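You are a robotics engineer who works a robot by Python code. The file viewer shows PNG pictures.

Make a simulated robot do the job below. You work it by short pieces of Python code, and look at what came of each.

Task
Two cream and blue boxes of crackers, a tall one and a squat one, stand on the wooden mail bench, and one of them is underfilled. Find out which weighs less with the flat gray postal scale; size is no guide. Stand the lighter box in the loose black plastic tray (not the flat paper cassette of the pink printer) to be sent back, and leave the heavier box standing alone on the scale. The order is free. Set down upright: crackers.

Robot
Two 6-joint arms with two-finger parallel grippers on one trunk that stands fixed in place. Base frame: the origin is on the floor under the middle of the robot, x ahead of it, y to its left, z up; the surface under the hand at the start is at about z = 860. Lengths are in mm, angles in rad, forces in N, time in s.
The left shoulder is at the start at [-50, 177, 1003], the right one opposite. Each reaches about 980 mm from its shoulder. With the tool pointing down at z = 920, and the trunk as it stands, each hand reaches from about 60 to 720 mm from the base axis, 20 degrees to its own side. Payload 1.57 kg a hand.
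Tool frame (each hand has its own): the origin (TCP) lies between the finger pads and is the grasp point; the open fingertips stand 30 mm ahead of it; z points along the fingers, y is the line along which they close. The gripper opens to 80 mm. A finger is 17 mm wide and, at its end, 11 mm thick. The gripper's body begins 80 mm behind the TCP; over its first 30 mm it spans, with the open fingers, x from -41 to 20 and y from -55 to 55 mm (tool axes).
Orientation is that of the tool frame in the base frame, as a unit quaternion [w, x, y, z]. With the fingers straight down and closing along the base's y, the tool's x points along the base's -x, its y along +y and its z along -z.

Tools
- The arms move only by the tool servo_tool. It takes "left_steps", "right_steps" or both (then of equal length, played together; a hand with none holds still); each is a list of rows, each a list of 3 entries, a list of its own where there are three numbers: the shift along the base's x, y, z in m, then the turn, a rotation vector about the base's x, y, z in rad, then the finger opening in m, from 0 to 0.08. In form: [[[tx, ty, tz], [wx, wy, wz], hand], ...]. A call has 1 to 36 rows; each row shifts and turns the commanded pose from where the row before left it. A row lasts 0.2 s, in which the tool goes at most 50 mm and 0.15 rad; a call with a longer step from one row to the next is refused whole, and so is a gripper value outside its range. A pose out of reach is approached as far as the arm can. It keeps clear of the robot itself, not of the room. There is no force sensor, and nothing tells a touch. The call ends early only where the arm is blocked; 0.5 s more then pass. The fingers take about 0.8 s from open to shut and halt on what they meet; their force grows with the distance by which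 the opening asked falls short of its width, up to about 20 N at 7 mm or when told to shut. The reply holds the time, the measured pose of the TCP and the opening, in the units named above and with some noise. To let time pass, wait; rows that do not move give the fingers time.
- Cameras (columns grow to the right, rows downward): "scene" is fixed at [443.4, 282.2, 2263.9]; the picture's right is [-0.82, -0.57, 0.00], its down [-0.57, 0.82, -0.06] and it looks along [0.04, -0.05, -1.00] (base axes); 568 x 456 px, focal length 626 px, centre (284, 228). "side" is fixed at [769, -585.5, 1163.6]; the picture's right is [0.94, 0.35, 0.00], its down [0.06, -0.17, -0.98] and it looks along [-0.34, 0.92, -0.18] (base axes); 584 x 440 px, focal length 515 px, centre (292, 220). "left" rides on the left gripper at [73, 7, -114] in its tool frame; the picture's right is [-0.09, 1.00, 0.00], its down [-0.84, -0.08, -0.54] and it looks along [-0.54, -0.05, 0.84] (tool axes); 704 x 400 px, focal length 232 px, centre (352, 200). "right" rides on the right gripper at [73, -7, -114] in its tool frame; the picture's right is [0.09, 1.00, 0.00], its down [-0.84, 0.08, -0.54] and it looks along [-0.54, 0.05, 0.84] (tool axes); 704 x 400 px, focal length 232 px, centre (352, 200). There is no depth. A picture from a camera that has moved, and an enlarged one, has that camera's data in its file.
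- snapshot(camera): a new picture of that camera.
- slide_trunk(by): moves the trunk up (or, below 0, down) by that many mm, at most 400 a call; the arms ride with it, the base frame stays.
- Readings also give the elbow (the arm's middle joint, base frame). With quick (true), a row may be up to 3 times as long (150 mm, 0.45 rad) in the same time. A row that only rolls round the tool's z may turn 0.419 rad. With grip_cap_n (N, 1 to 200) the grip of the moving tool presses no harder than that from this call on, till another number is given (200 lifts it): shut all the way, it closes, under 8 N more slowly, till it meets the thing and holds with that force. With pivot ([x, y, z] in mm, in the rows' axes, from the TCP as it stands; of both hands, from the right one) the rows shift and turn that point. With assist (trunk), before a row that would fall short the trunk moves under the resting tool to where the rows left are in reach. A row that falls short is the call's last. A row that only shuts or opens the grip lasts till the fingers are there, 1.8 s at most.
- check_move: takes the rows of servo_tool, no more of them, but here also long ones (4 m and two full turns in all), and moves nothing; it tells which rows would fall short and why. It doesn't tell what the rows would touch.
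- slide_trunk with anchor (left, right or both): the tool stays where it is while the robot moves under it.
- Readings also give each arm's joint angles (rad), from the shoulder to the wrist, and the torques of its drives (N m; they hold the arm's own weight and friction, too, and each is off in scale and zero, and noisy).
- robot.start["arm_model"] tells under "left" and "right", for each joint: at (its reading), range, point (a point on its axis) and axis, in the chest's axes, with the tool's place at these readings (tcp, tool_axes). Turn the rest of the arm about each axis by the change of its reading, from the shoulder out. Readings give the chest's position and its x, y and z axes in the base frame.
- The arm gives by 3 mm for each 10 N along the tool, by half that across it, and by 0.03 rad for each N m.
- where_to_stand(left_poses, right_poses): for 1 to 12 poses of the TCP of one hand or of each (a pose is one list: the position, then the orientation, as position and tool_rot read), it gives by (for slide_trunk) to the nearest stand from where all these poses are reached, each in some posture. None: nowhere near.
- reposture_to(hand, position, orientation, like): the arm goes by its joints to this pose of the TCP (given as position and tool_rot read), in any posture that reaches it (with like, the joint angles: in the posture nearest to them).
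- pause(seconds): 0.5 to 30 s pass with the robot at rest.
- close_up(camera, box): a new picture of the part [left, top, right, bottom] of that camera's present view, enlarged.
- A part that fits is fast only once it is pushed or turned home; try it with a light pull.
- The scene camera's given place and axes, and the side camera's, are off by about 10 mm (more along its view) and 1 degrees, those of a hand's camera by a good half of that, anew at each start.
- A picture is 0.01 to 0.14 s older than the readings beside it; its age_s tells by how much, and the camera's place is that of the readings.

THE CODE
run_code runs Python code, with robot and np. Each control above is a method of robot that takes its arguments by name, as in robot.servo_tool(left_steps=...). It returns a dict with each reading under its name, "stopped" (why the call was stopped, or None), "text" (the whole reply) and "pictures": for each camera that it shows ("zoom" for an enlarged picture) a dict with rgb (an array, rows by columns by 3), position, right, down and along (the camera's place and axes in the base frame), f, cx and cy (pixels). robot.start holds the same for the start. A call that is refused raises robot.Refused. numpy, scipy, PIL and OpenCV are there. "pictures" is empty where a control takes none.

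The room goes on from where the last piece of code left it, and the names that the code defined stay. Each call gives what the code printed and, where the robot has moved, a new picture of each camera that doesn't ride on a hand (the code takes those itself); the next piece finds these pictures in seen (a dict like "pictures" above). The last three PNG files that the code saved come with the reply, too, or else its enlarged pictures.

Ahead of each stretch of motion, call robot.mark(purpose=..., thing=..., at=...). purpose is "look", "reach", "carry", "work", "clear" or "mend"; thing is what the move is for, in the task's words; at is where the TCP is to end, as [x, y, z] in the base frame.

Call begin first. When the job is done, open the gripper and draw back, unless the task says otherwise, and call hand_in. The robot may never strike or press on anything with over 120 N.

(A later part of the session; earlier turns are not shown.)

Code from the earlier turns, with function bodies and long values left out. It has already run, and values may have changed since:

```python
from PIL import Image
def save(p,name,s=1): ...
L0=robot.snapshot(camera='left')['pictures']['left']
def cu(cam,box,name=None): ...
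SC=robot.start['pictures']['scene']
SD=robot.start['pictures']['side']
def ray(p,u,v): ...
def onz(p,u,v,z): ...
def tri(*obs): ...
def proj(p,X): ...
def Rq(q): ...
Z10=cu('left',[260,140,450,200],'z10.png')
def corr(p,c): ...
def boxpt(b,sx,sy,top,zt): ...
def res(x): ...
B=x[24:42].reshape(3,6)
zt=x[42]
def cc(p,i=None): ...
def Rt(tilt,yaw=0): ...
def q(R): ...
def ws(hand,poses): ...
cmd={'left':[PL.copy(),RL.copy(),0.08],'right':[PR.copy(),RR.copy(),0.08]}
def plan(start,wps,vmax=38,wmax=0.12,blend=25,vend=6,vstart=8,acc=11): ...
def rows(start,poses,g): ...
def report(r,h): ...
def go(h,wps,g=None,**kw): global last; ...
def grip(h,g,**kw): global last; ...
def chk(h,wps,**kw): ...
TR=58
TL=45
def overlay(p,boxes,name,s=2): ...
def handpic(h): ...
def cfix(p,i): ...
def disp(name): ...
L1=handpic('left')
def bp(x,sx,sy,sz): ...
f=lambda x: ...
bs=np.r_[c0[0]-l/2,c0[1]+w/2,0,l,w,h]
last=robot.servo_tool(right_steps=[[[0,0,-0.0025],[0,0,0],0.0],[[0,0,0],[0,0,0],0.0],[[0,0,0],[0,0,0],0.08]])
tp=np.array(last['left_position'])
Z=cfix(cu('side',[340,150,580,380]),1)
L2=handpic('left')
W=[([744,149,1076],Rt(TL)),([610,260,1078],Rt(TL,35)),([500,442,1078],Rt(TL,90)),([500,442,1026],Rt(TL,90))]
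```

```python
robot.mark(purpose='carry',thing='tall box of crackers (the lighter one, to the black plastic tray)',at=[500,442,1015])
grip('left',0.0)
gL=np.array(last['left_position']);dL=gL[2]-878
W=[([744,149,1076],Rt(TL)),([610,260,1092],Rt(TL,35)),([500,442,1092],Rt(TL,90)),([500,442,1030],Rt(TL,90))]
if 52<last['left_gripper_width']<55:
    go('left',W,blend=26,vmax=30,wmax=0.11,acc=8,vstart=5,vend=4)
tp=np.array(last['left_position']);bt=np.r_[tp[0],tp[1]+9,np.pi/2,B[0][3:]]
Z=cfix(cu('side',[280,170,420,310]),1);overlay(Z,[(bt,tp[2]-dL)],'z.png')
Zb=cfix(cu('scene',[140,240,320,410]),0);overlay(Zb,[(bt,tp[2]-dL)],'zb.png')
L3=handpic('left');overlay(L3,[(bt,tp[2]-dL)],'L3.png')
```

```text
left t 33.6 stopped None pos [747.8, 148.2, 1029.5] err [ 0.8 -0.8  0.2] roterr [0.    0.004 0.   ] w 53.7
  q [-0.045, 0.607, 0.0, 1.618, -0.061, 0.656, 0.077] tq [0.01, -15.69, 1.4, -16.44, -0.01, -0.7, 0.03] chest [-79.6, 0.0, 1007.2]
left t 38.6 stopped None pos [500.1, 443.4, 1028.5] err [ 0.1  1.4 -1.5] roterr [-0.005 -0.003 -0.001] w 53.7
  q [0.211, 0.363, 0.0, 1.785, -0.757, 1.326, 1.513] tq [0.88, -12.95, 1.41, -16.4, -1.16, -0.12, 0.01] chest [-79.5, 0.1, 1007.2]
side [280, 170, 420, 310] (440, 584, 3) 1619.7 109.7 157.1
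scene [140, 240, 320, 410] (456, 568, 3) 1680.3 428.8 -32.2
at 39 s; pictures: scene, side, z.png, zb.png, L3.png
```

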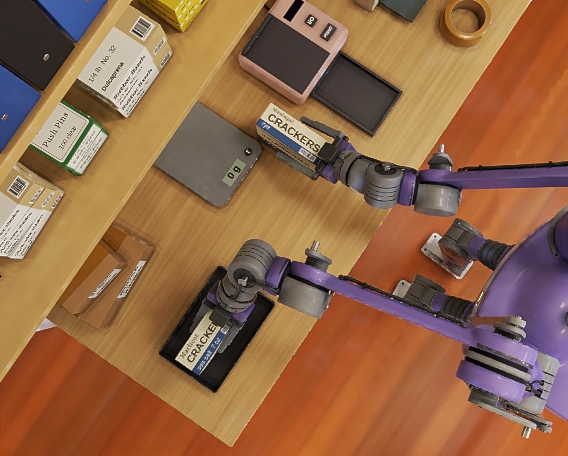

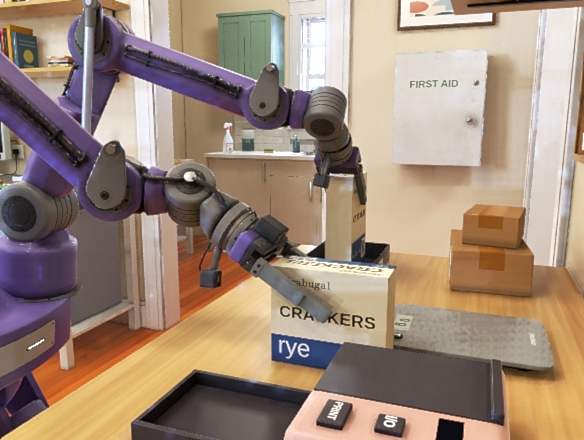

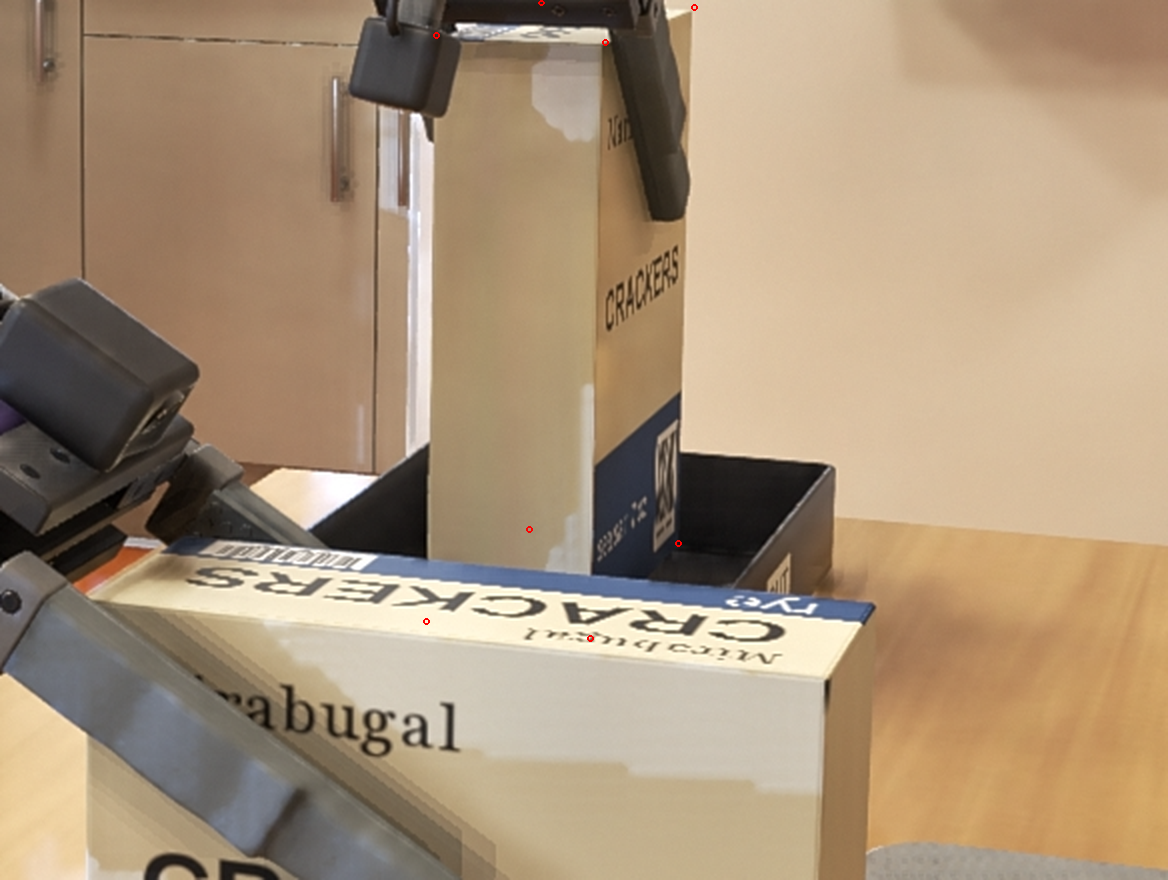

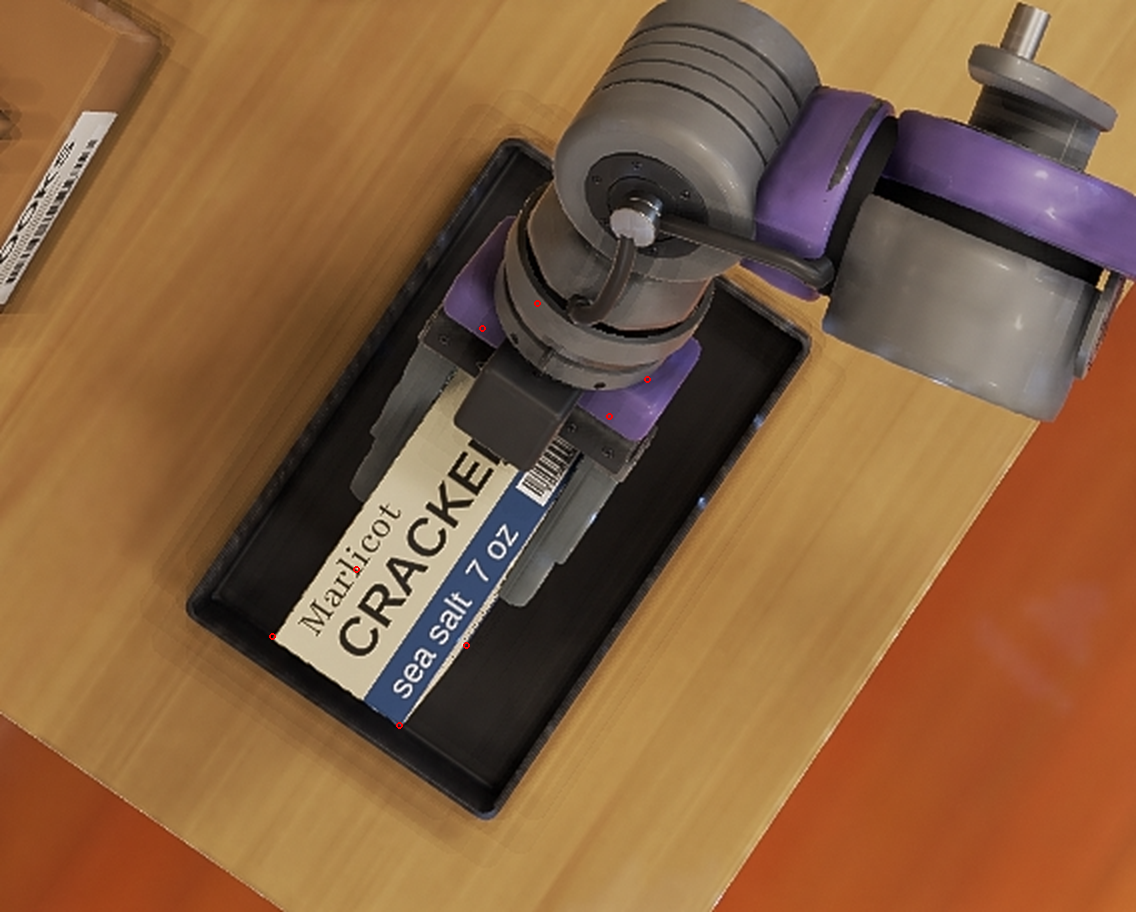

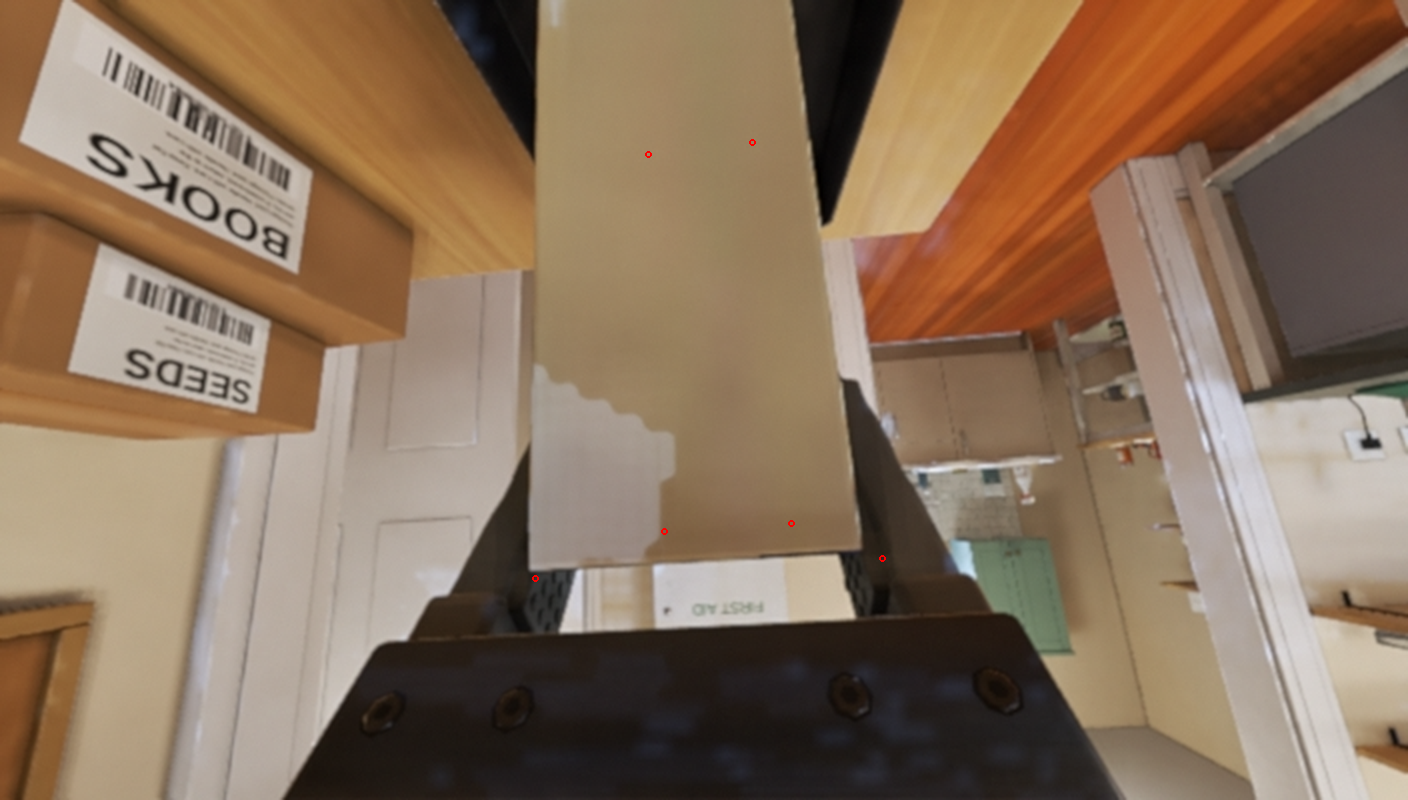

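```python
go('left',[([500,442,1015],Rt(TL,90))],vmax=7,vstart=5,vend=2.5)
robot.mark(purpose='clear',thing='tall box of crackers',at=[500,436,1140])
grip('left',0.08)
L4=handpic('left');save(L4,'L4.png',1.2)
go('left',[([500,436,1140],Rt(TL,90))],vmax=32)
Z=cfix(cu('side',[280,130,420,310]),1);overlay(Z,[(bt,863)],'z.png')
Za=cfix(cu('side',[220,200,440,390]),1);overlay(Za,[(bs,zt)],'za.png')
```

```text
left t 39.7 stopped None pos [501.3, 443.8, 1016.9] err [1.3 1.8 1.9] roterr [ 0.     0.002 -0.002] w 53.7
  q [0.208, 0.382, 0.0, 1.819, -0.764, 1.332, 1.513] tq [0.47, -13.14, 1.25, -15.69, -0.9, -0.11, -0.01] chest [-79.5, 0.1, 1007.2]
left t 40.4 stopped None pos [500.9, 443.8, 1016.7] err [0.9 1.8 1.7] roterr [-0.003  0.002 -0.001] w 80.0
  q [0.209, 0.38, 0.0, 1.82, -0.763, 1.33, 1.511] tq [0.35, -12.51, 1.29, -14.74, -0.89, 0.03, 0.03] chest [-79.6, 0.0, 1007.2]
left t 42.1 stopped None pos [500.6, 435.2, 1139.8] err [ 0.6 -0.8 -0.2] roterr [-0.001  0.003  0.001] w 80.0
  q [0.202, 0.302, 0.0, 1.457, -0.763, 1.335, 1.517] tq [0.17, -12.37, 1.37, -15.32, -0.92, 0.02, 0.07] chest [-79.7, 0.0, 1007.2]
side [280, 130, 420, 310] (440, 584, 3) 1259.8 150.2 220.0
side [220, 200, 440, 390] (440, 584, 3) 1193.5 204.0 46.3
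at 42 s; pictures: scene, side, L4.png, z.png, za.png
```

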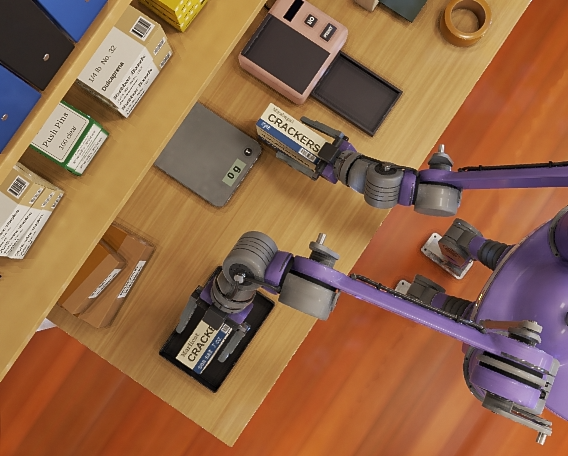

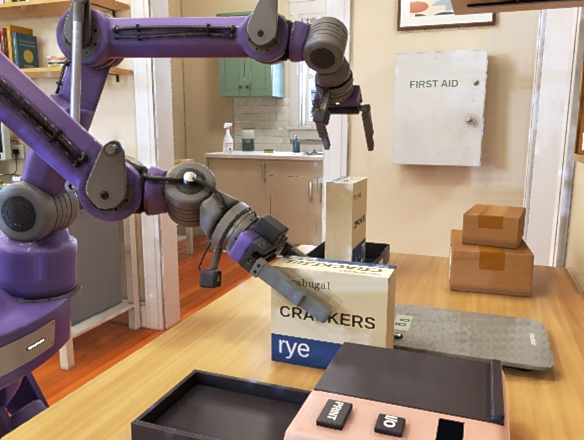

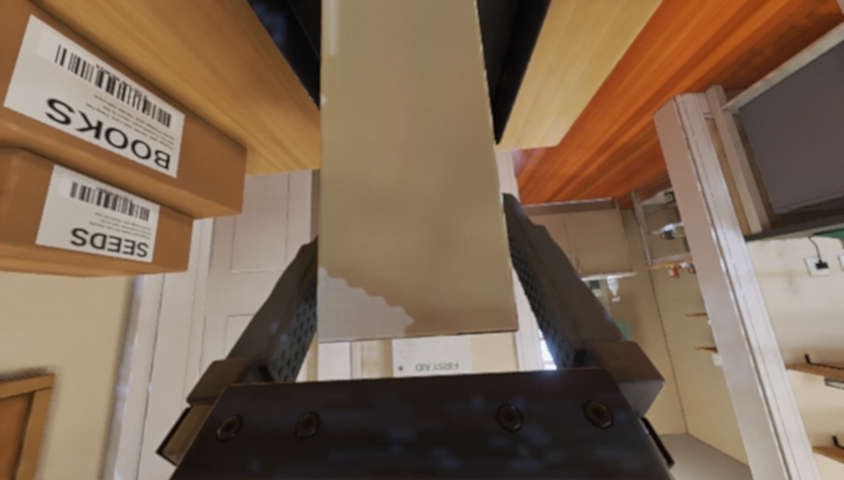

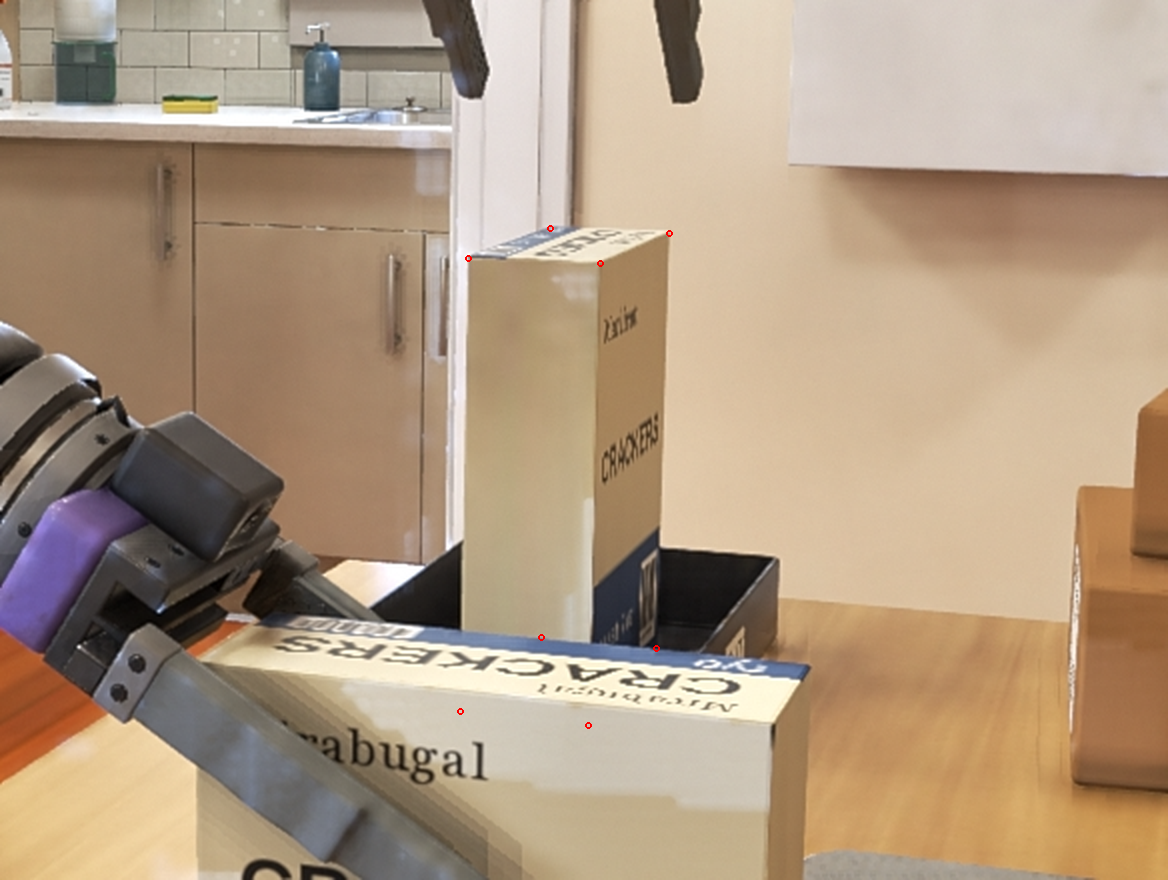

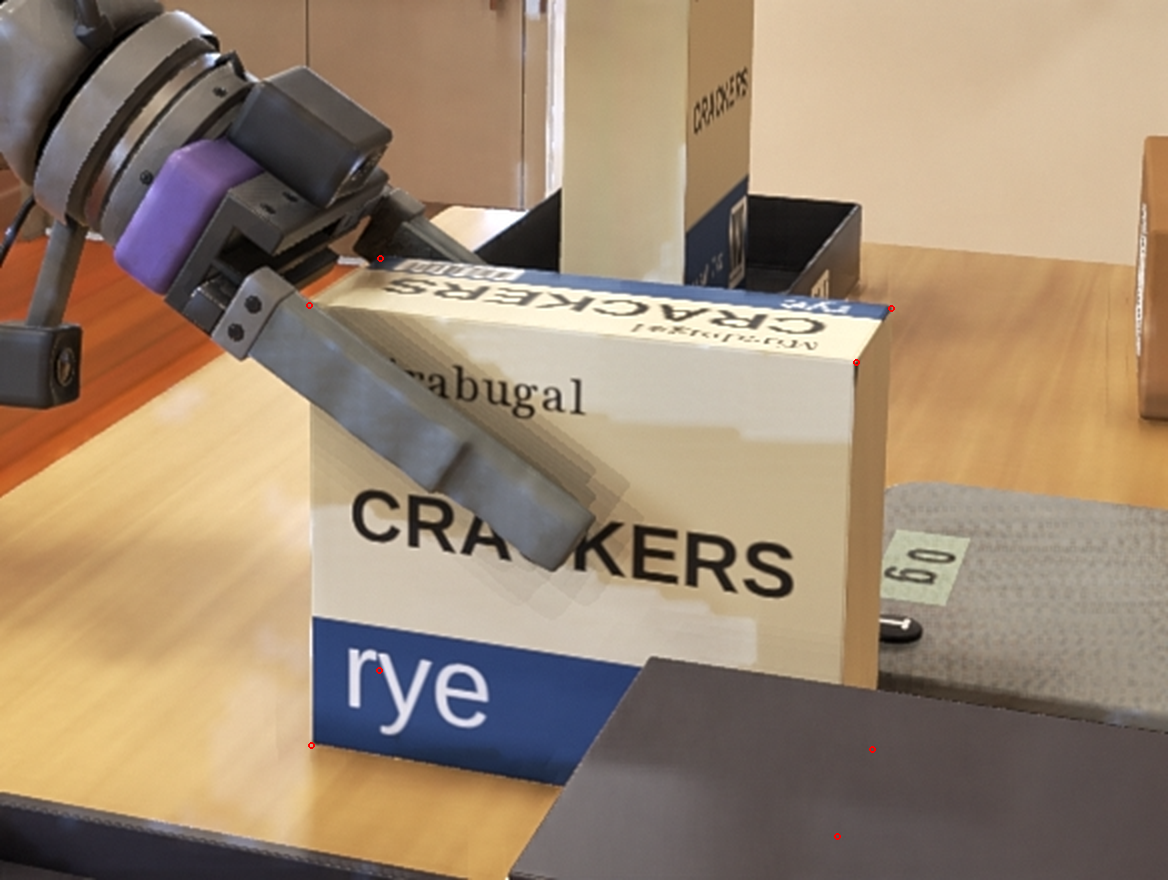

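```python
robot.mark(purpose='carry',thing='squat box of crackers (the heavier one, onto the postal scale)',at=[746,149,971])
grip('right',0.0)
gR=np.array(last['right_position']);dR=gR[2]-zt;ox=591.5-gR[0]
if 52<last['right_gripper_width']<55:
    go('right',[([573,27,1018],Rt(TR)),([744,149,1016],Rt(TR)),([745,149,982],Rt(TR))],blend=22,vmax=28,acc=8,vstart=5,vend=4)
tp=np.array(last['right_position']);bq=np.r_[tp[0]+ox,tp[1],0,B[1][3:]]
print(dR,ox,tp[2]-dR)
Z=cfix(cu('side',[340,190,580,380]),1);overlay(Z,[(bq,tp[2]-dR)],'z.png')
```

```text
right t 43.2 stopped None pos [573.4, 25.2, 952.8] err [ 0.4 -1.8 -2.2] roterr [-0.002 -0.003 -0.001] w 54.2
  q [-0.447, 0.361, 0.0, 2.243, -0.77, 0.606, 0.866] tq [-0.92, -11.3, 0.22, -7.28, -0.63, -0.62, 0.09] chest [-79.6, 0.1, 1007.2]
right t 46.6 stopped None pos [746.0, 147.9, 981.8] err [ 1.  -1.1 -0.2] roterr [-0.002  0.    -0.001] w 54.2
  q [-0.503, 0.864, 0.0, 1.721, -0.82, 0.648, 0.93] tq [-1.77, -18.86, 0.54, -9.29, -0.8, -0.57, 0.06] chest [-79.4, 0.1, 1007.2]
93.02157685220993 18.100000000000023 888.77842314779
side [340, 190, 580, 380] (440, 584, 3) 1193.5 -92.2 69.5
at 47 s; pictures: scene, side, z.png
```

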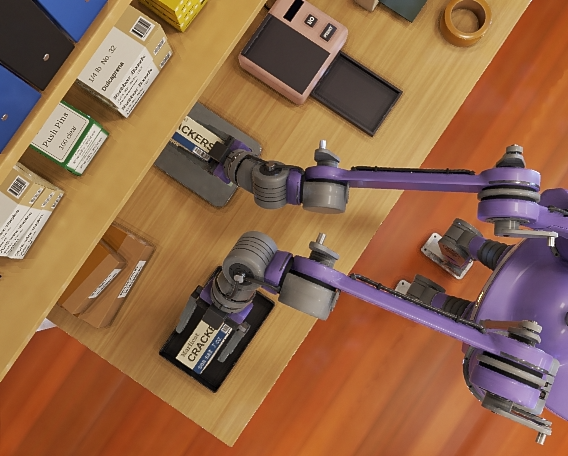

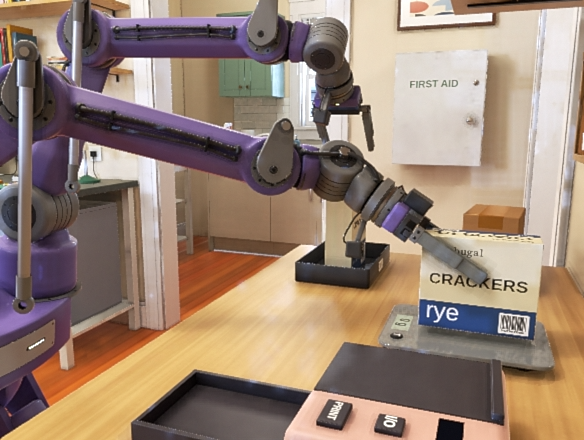

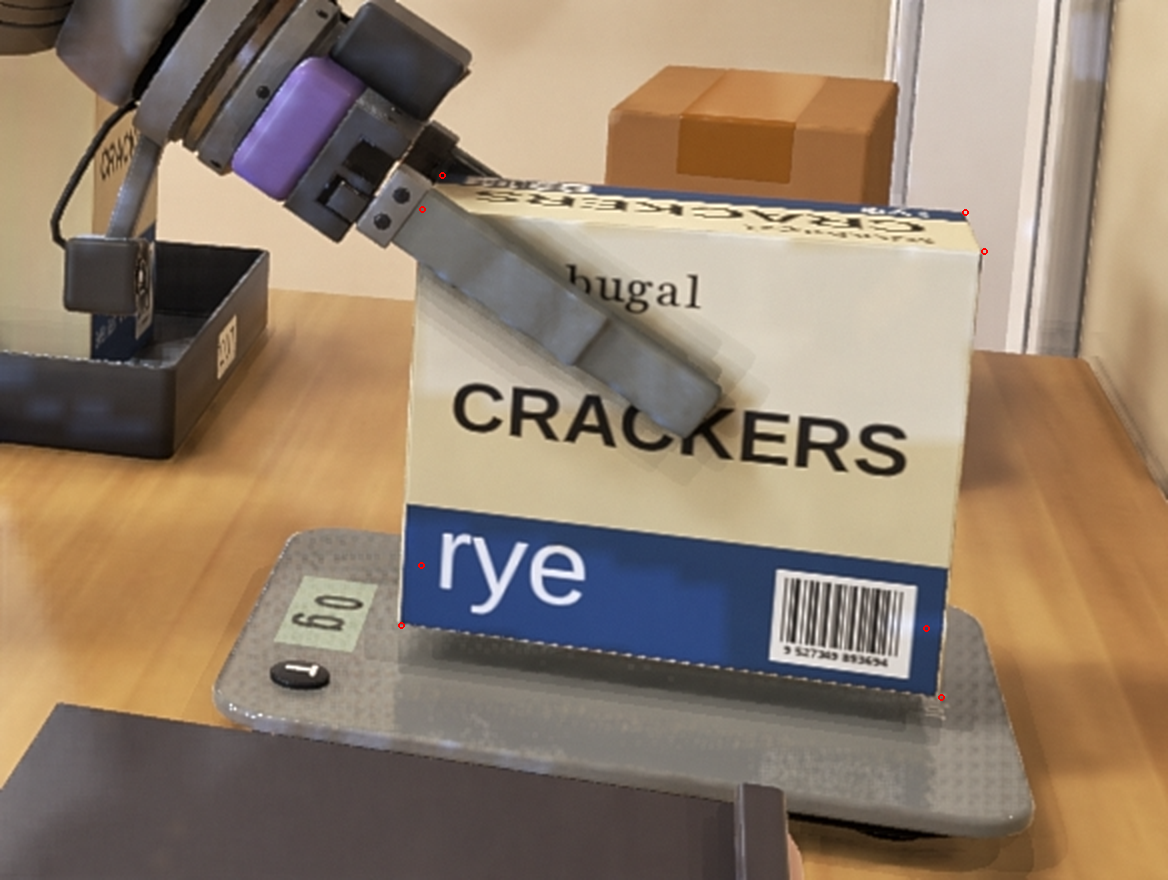

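```python
go('right',[([745,149,970.3],Rt(TR))],vmax=7,vstart=5,vend=2.5)
robot.mark(purpose='clear',thing='squat box of crackers',at=[570,75,1040])
grip('right',0.08)
go('right',[([630,149,1015],Rt(TR)),([570,75,1040],Rt(TR))],blend=20,vmax=34)
disp('d1.png')
Z=cu('side',[270,150,580,390]);save(Z,'z.png',2)
S1=robot.snapshot(camera='scene')['pictures']['scene']
a=np.asarray(SC['rgb']).astype(np.uint8);b=np.asarray(S1['rgb']).astype(np.uint8)
Image.fromarray(np.hstack([a,b])).resize((1704,684),Image.LANCZOS).save('cmp.png')
```

```text
right t 47.5 stopped None pos [745.9, 150.2, 971.1] err [0.9 1.2 0.8] roterr [-0.003 -0.003 -0.004] w 54.2
  q [-0.504, 0.878, 0.0, 1.745, -0.824, 0.648, 0.932] tq [-1.44, -16.66, 0.36, -8.36, -0.34, 0.02, 0.1] chest [-79.8, 0.0, 1007.3]
right t 48.3 stopped None pos [744.1, 149.4, 970.3] err [-0.9  0.4  0. ] roterr [-0.001 -0.001 -0.003] w 80.0
  q [-0.503, 0.878, 0.0, 1.747, -0.82, 0.648, 0.93] tq [-1.54, -17.8, 0.36, -8.39, -0.49, -0.45, 0.06] chest [-79.7, 0.0, 1007.2]
right t 50.7 stopped None pos [574.1, 73.8, 1040.8] err [ 4.1 -1.2  0.8] roterr [ 0.001 -0.001 -0.002] w 80.0
  q [-0.546, 0.262, 0.0, 1.96, -0.855, 0.679, 0.977] tq [-1.26, -11.82, 0.43, -8.4, -0.64, -0.26, -0.05] chest [-79.6, 0.0, 1007.2]
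side [270, 150, 580, 390] (440, 584, 3) 944.8 48.7 128.3
at 51 s; pictures: scene, side, d1.png, z.png, cmp.png
```

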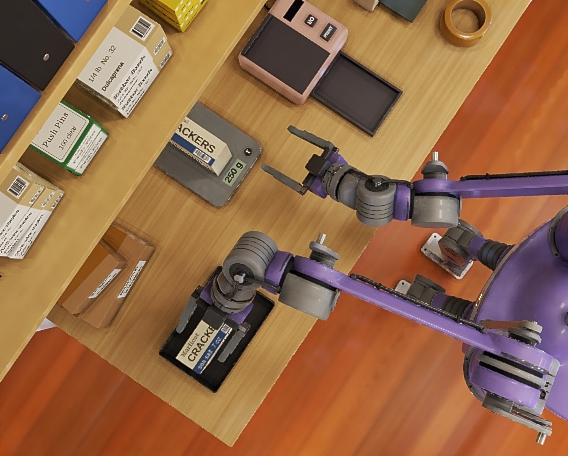

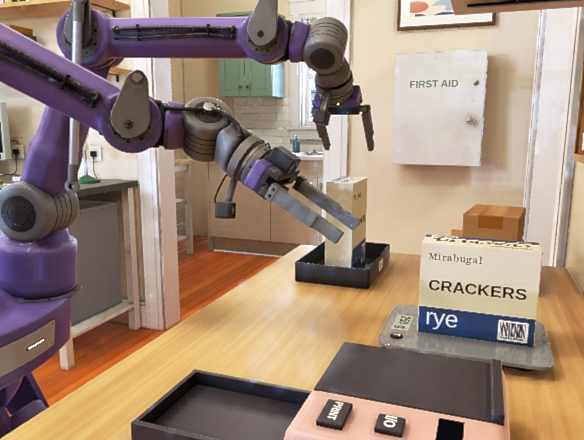

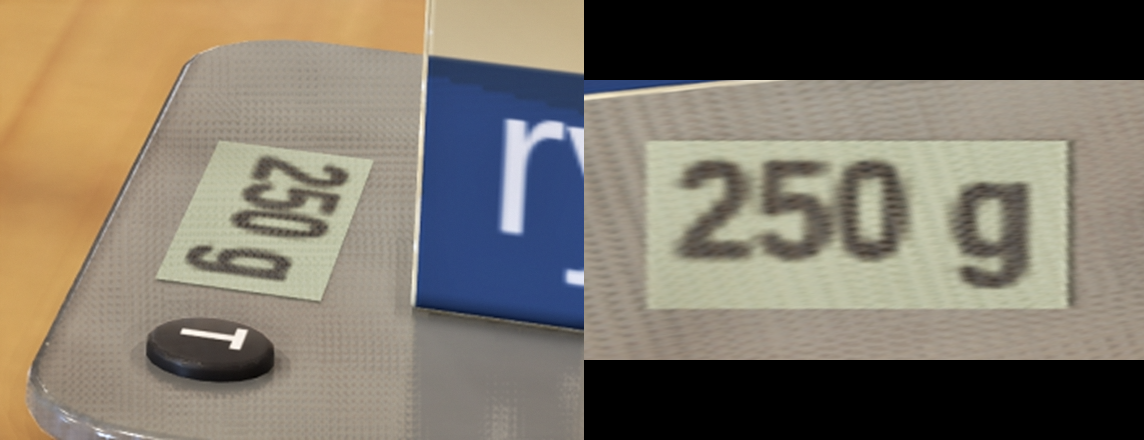

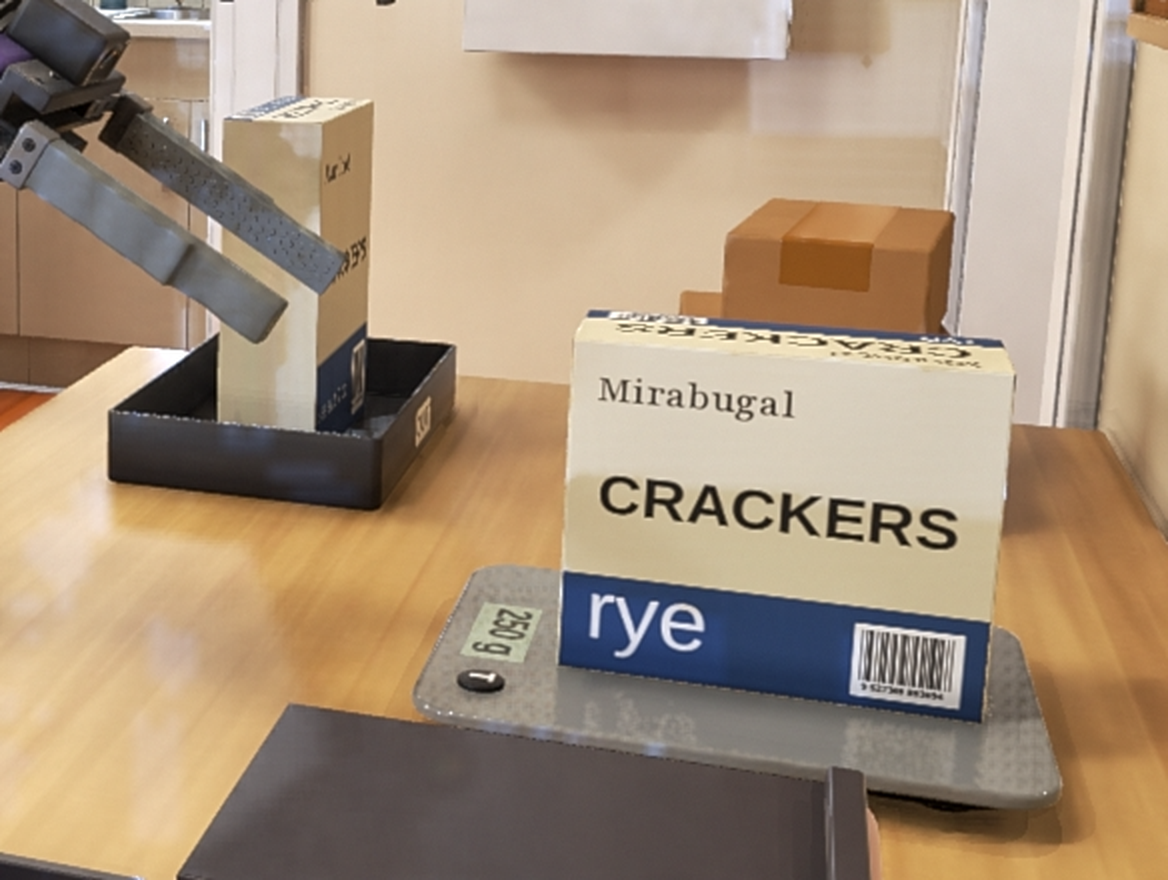

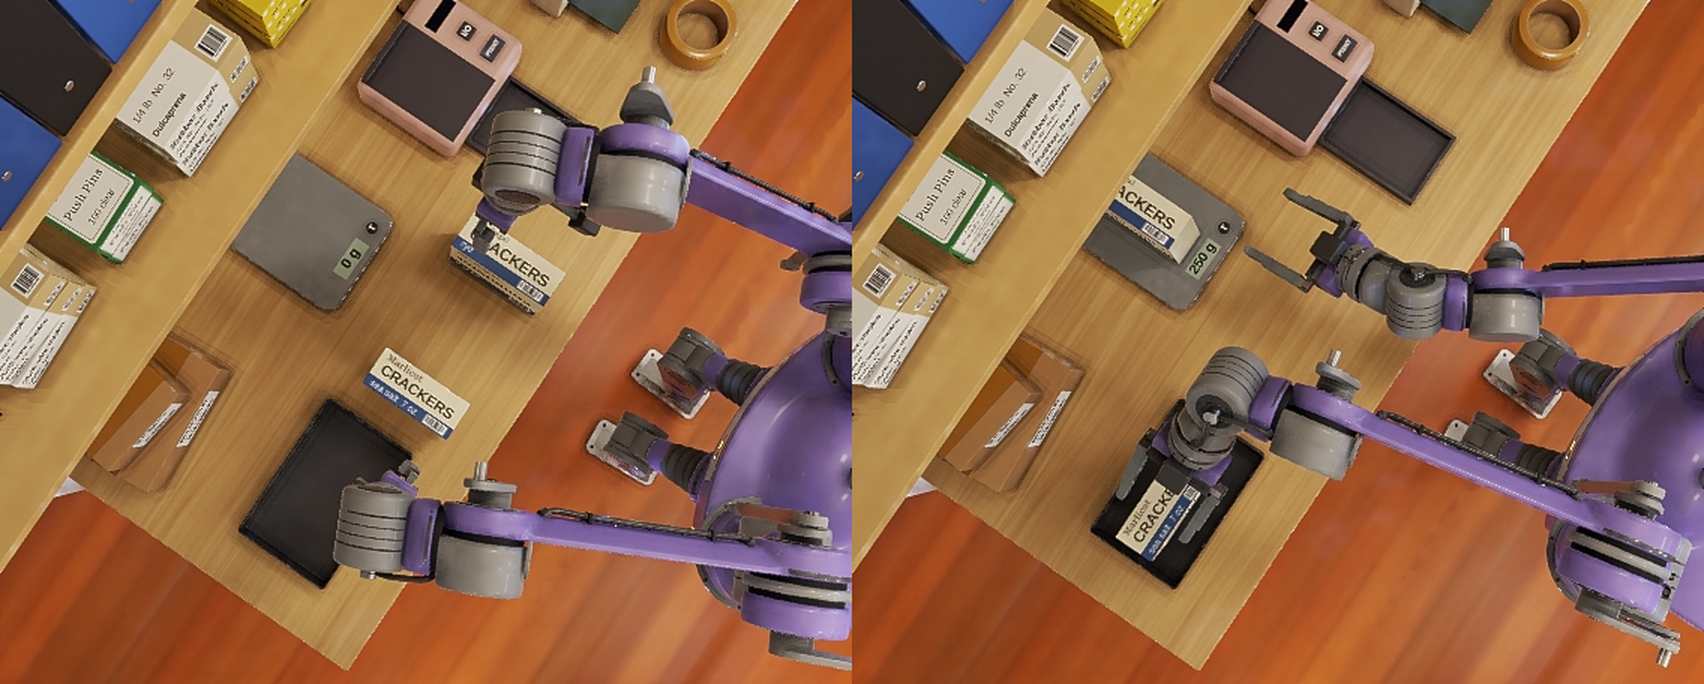

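Request:
hand_in()

```text
Handed in.
```

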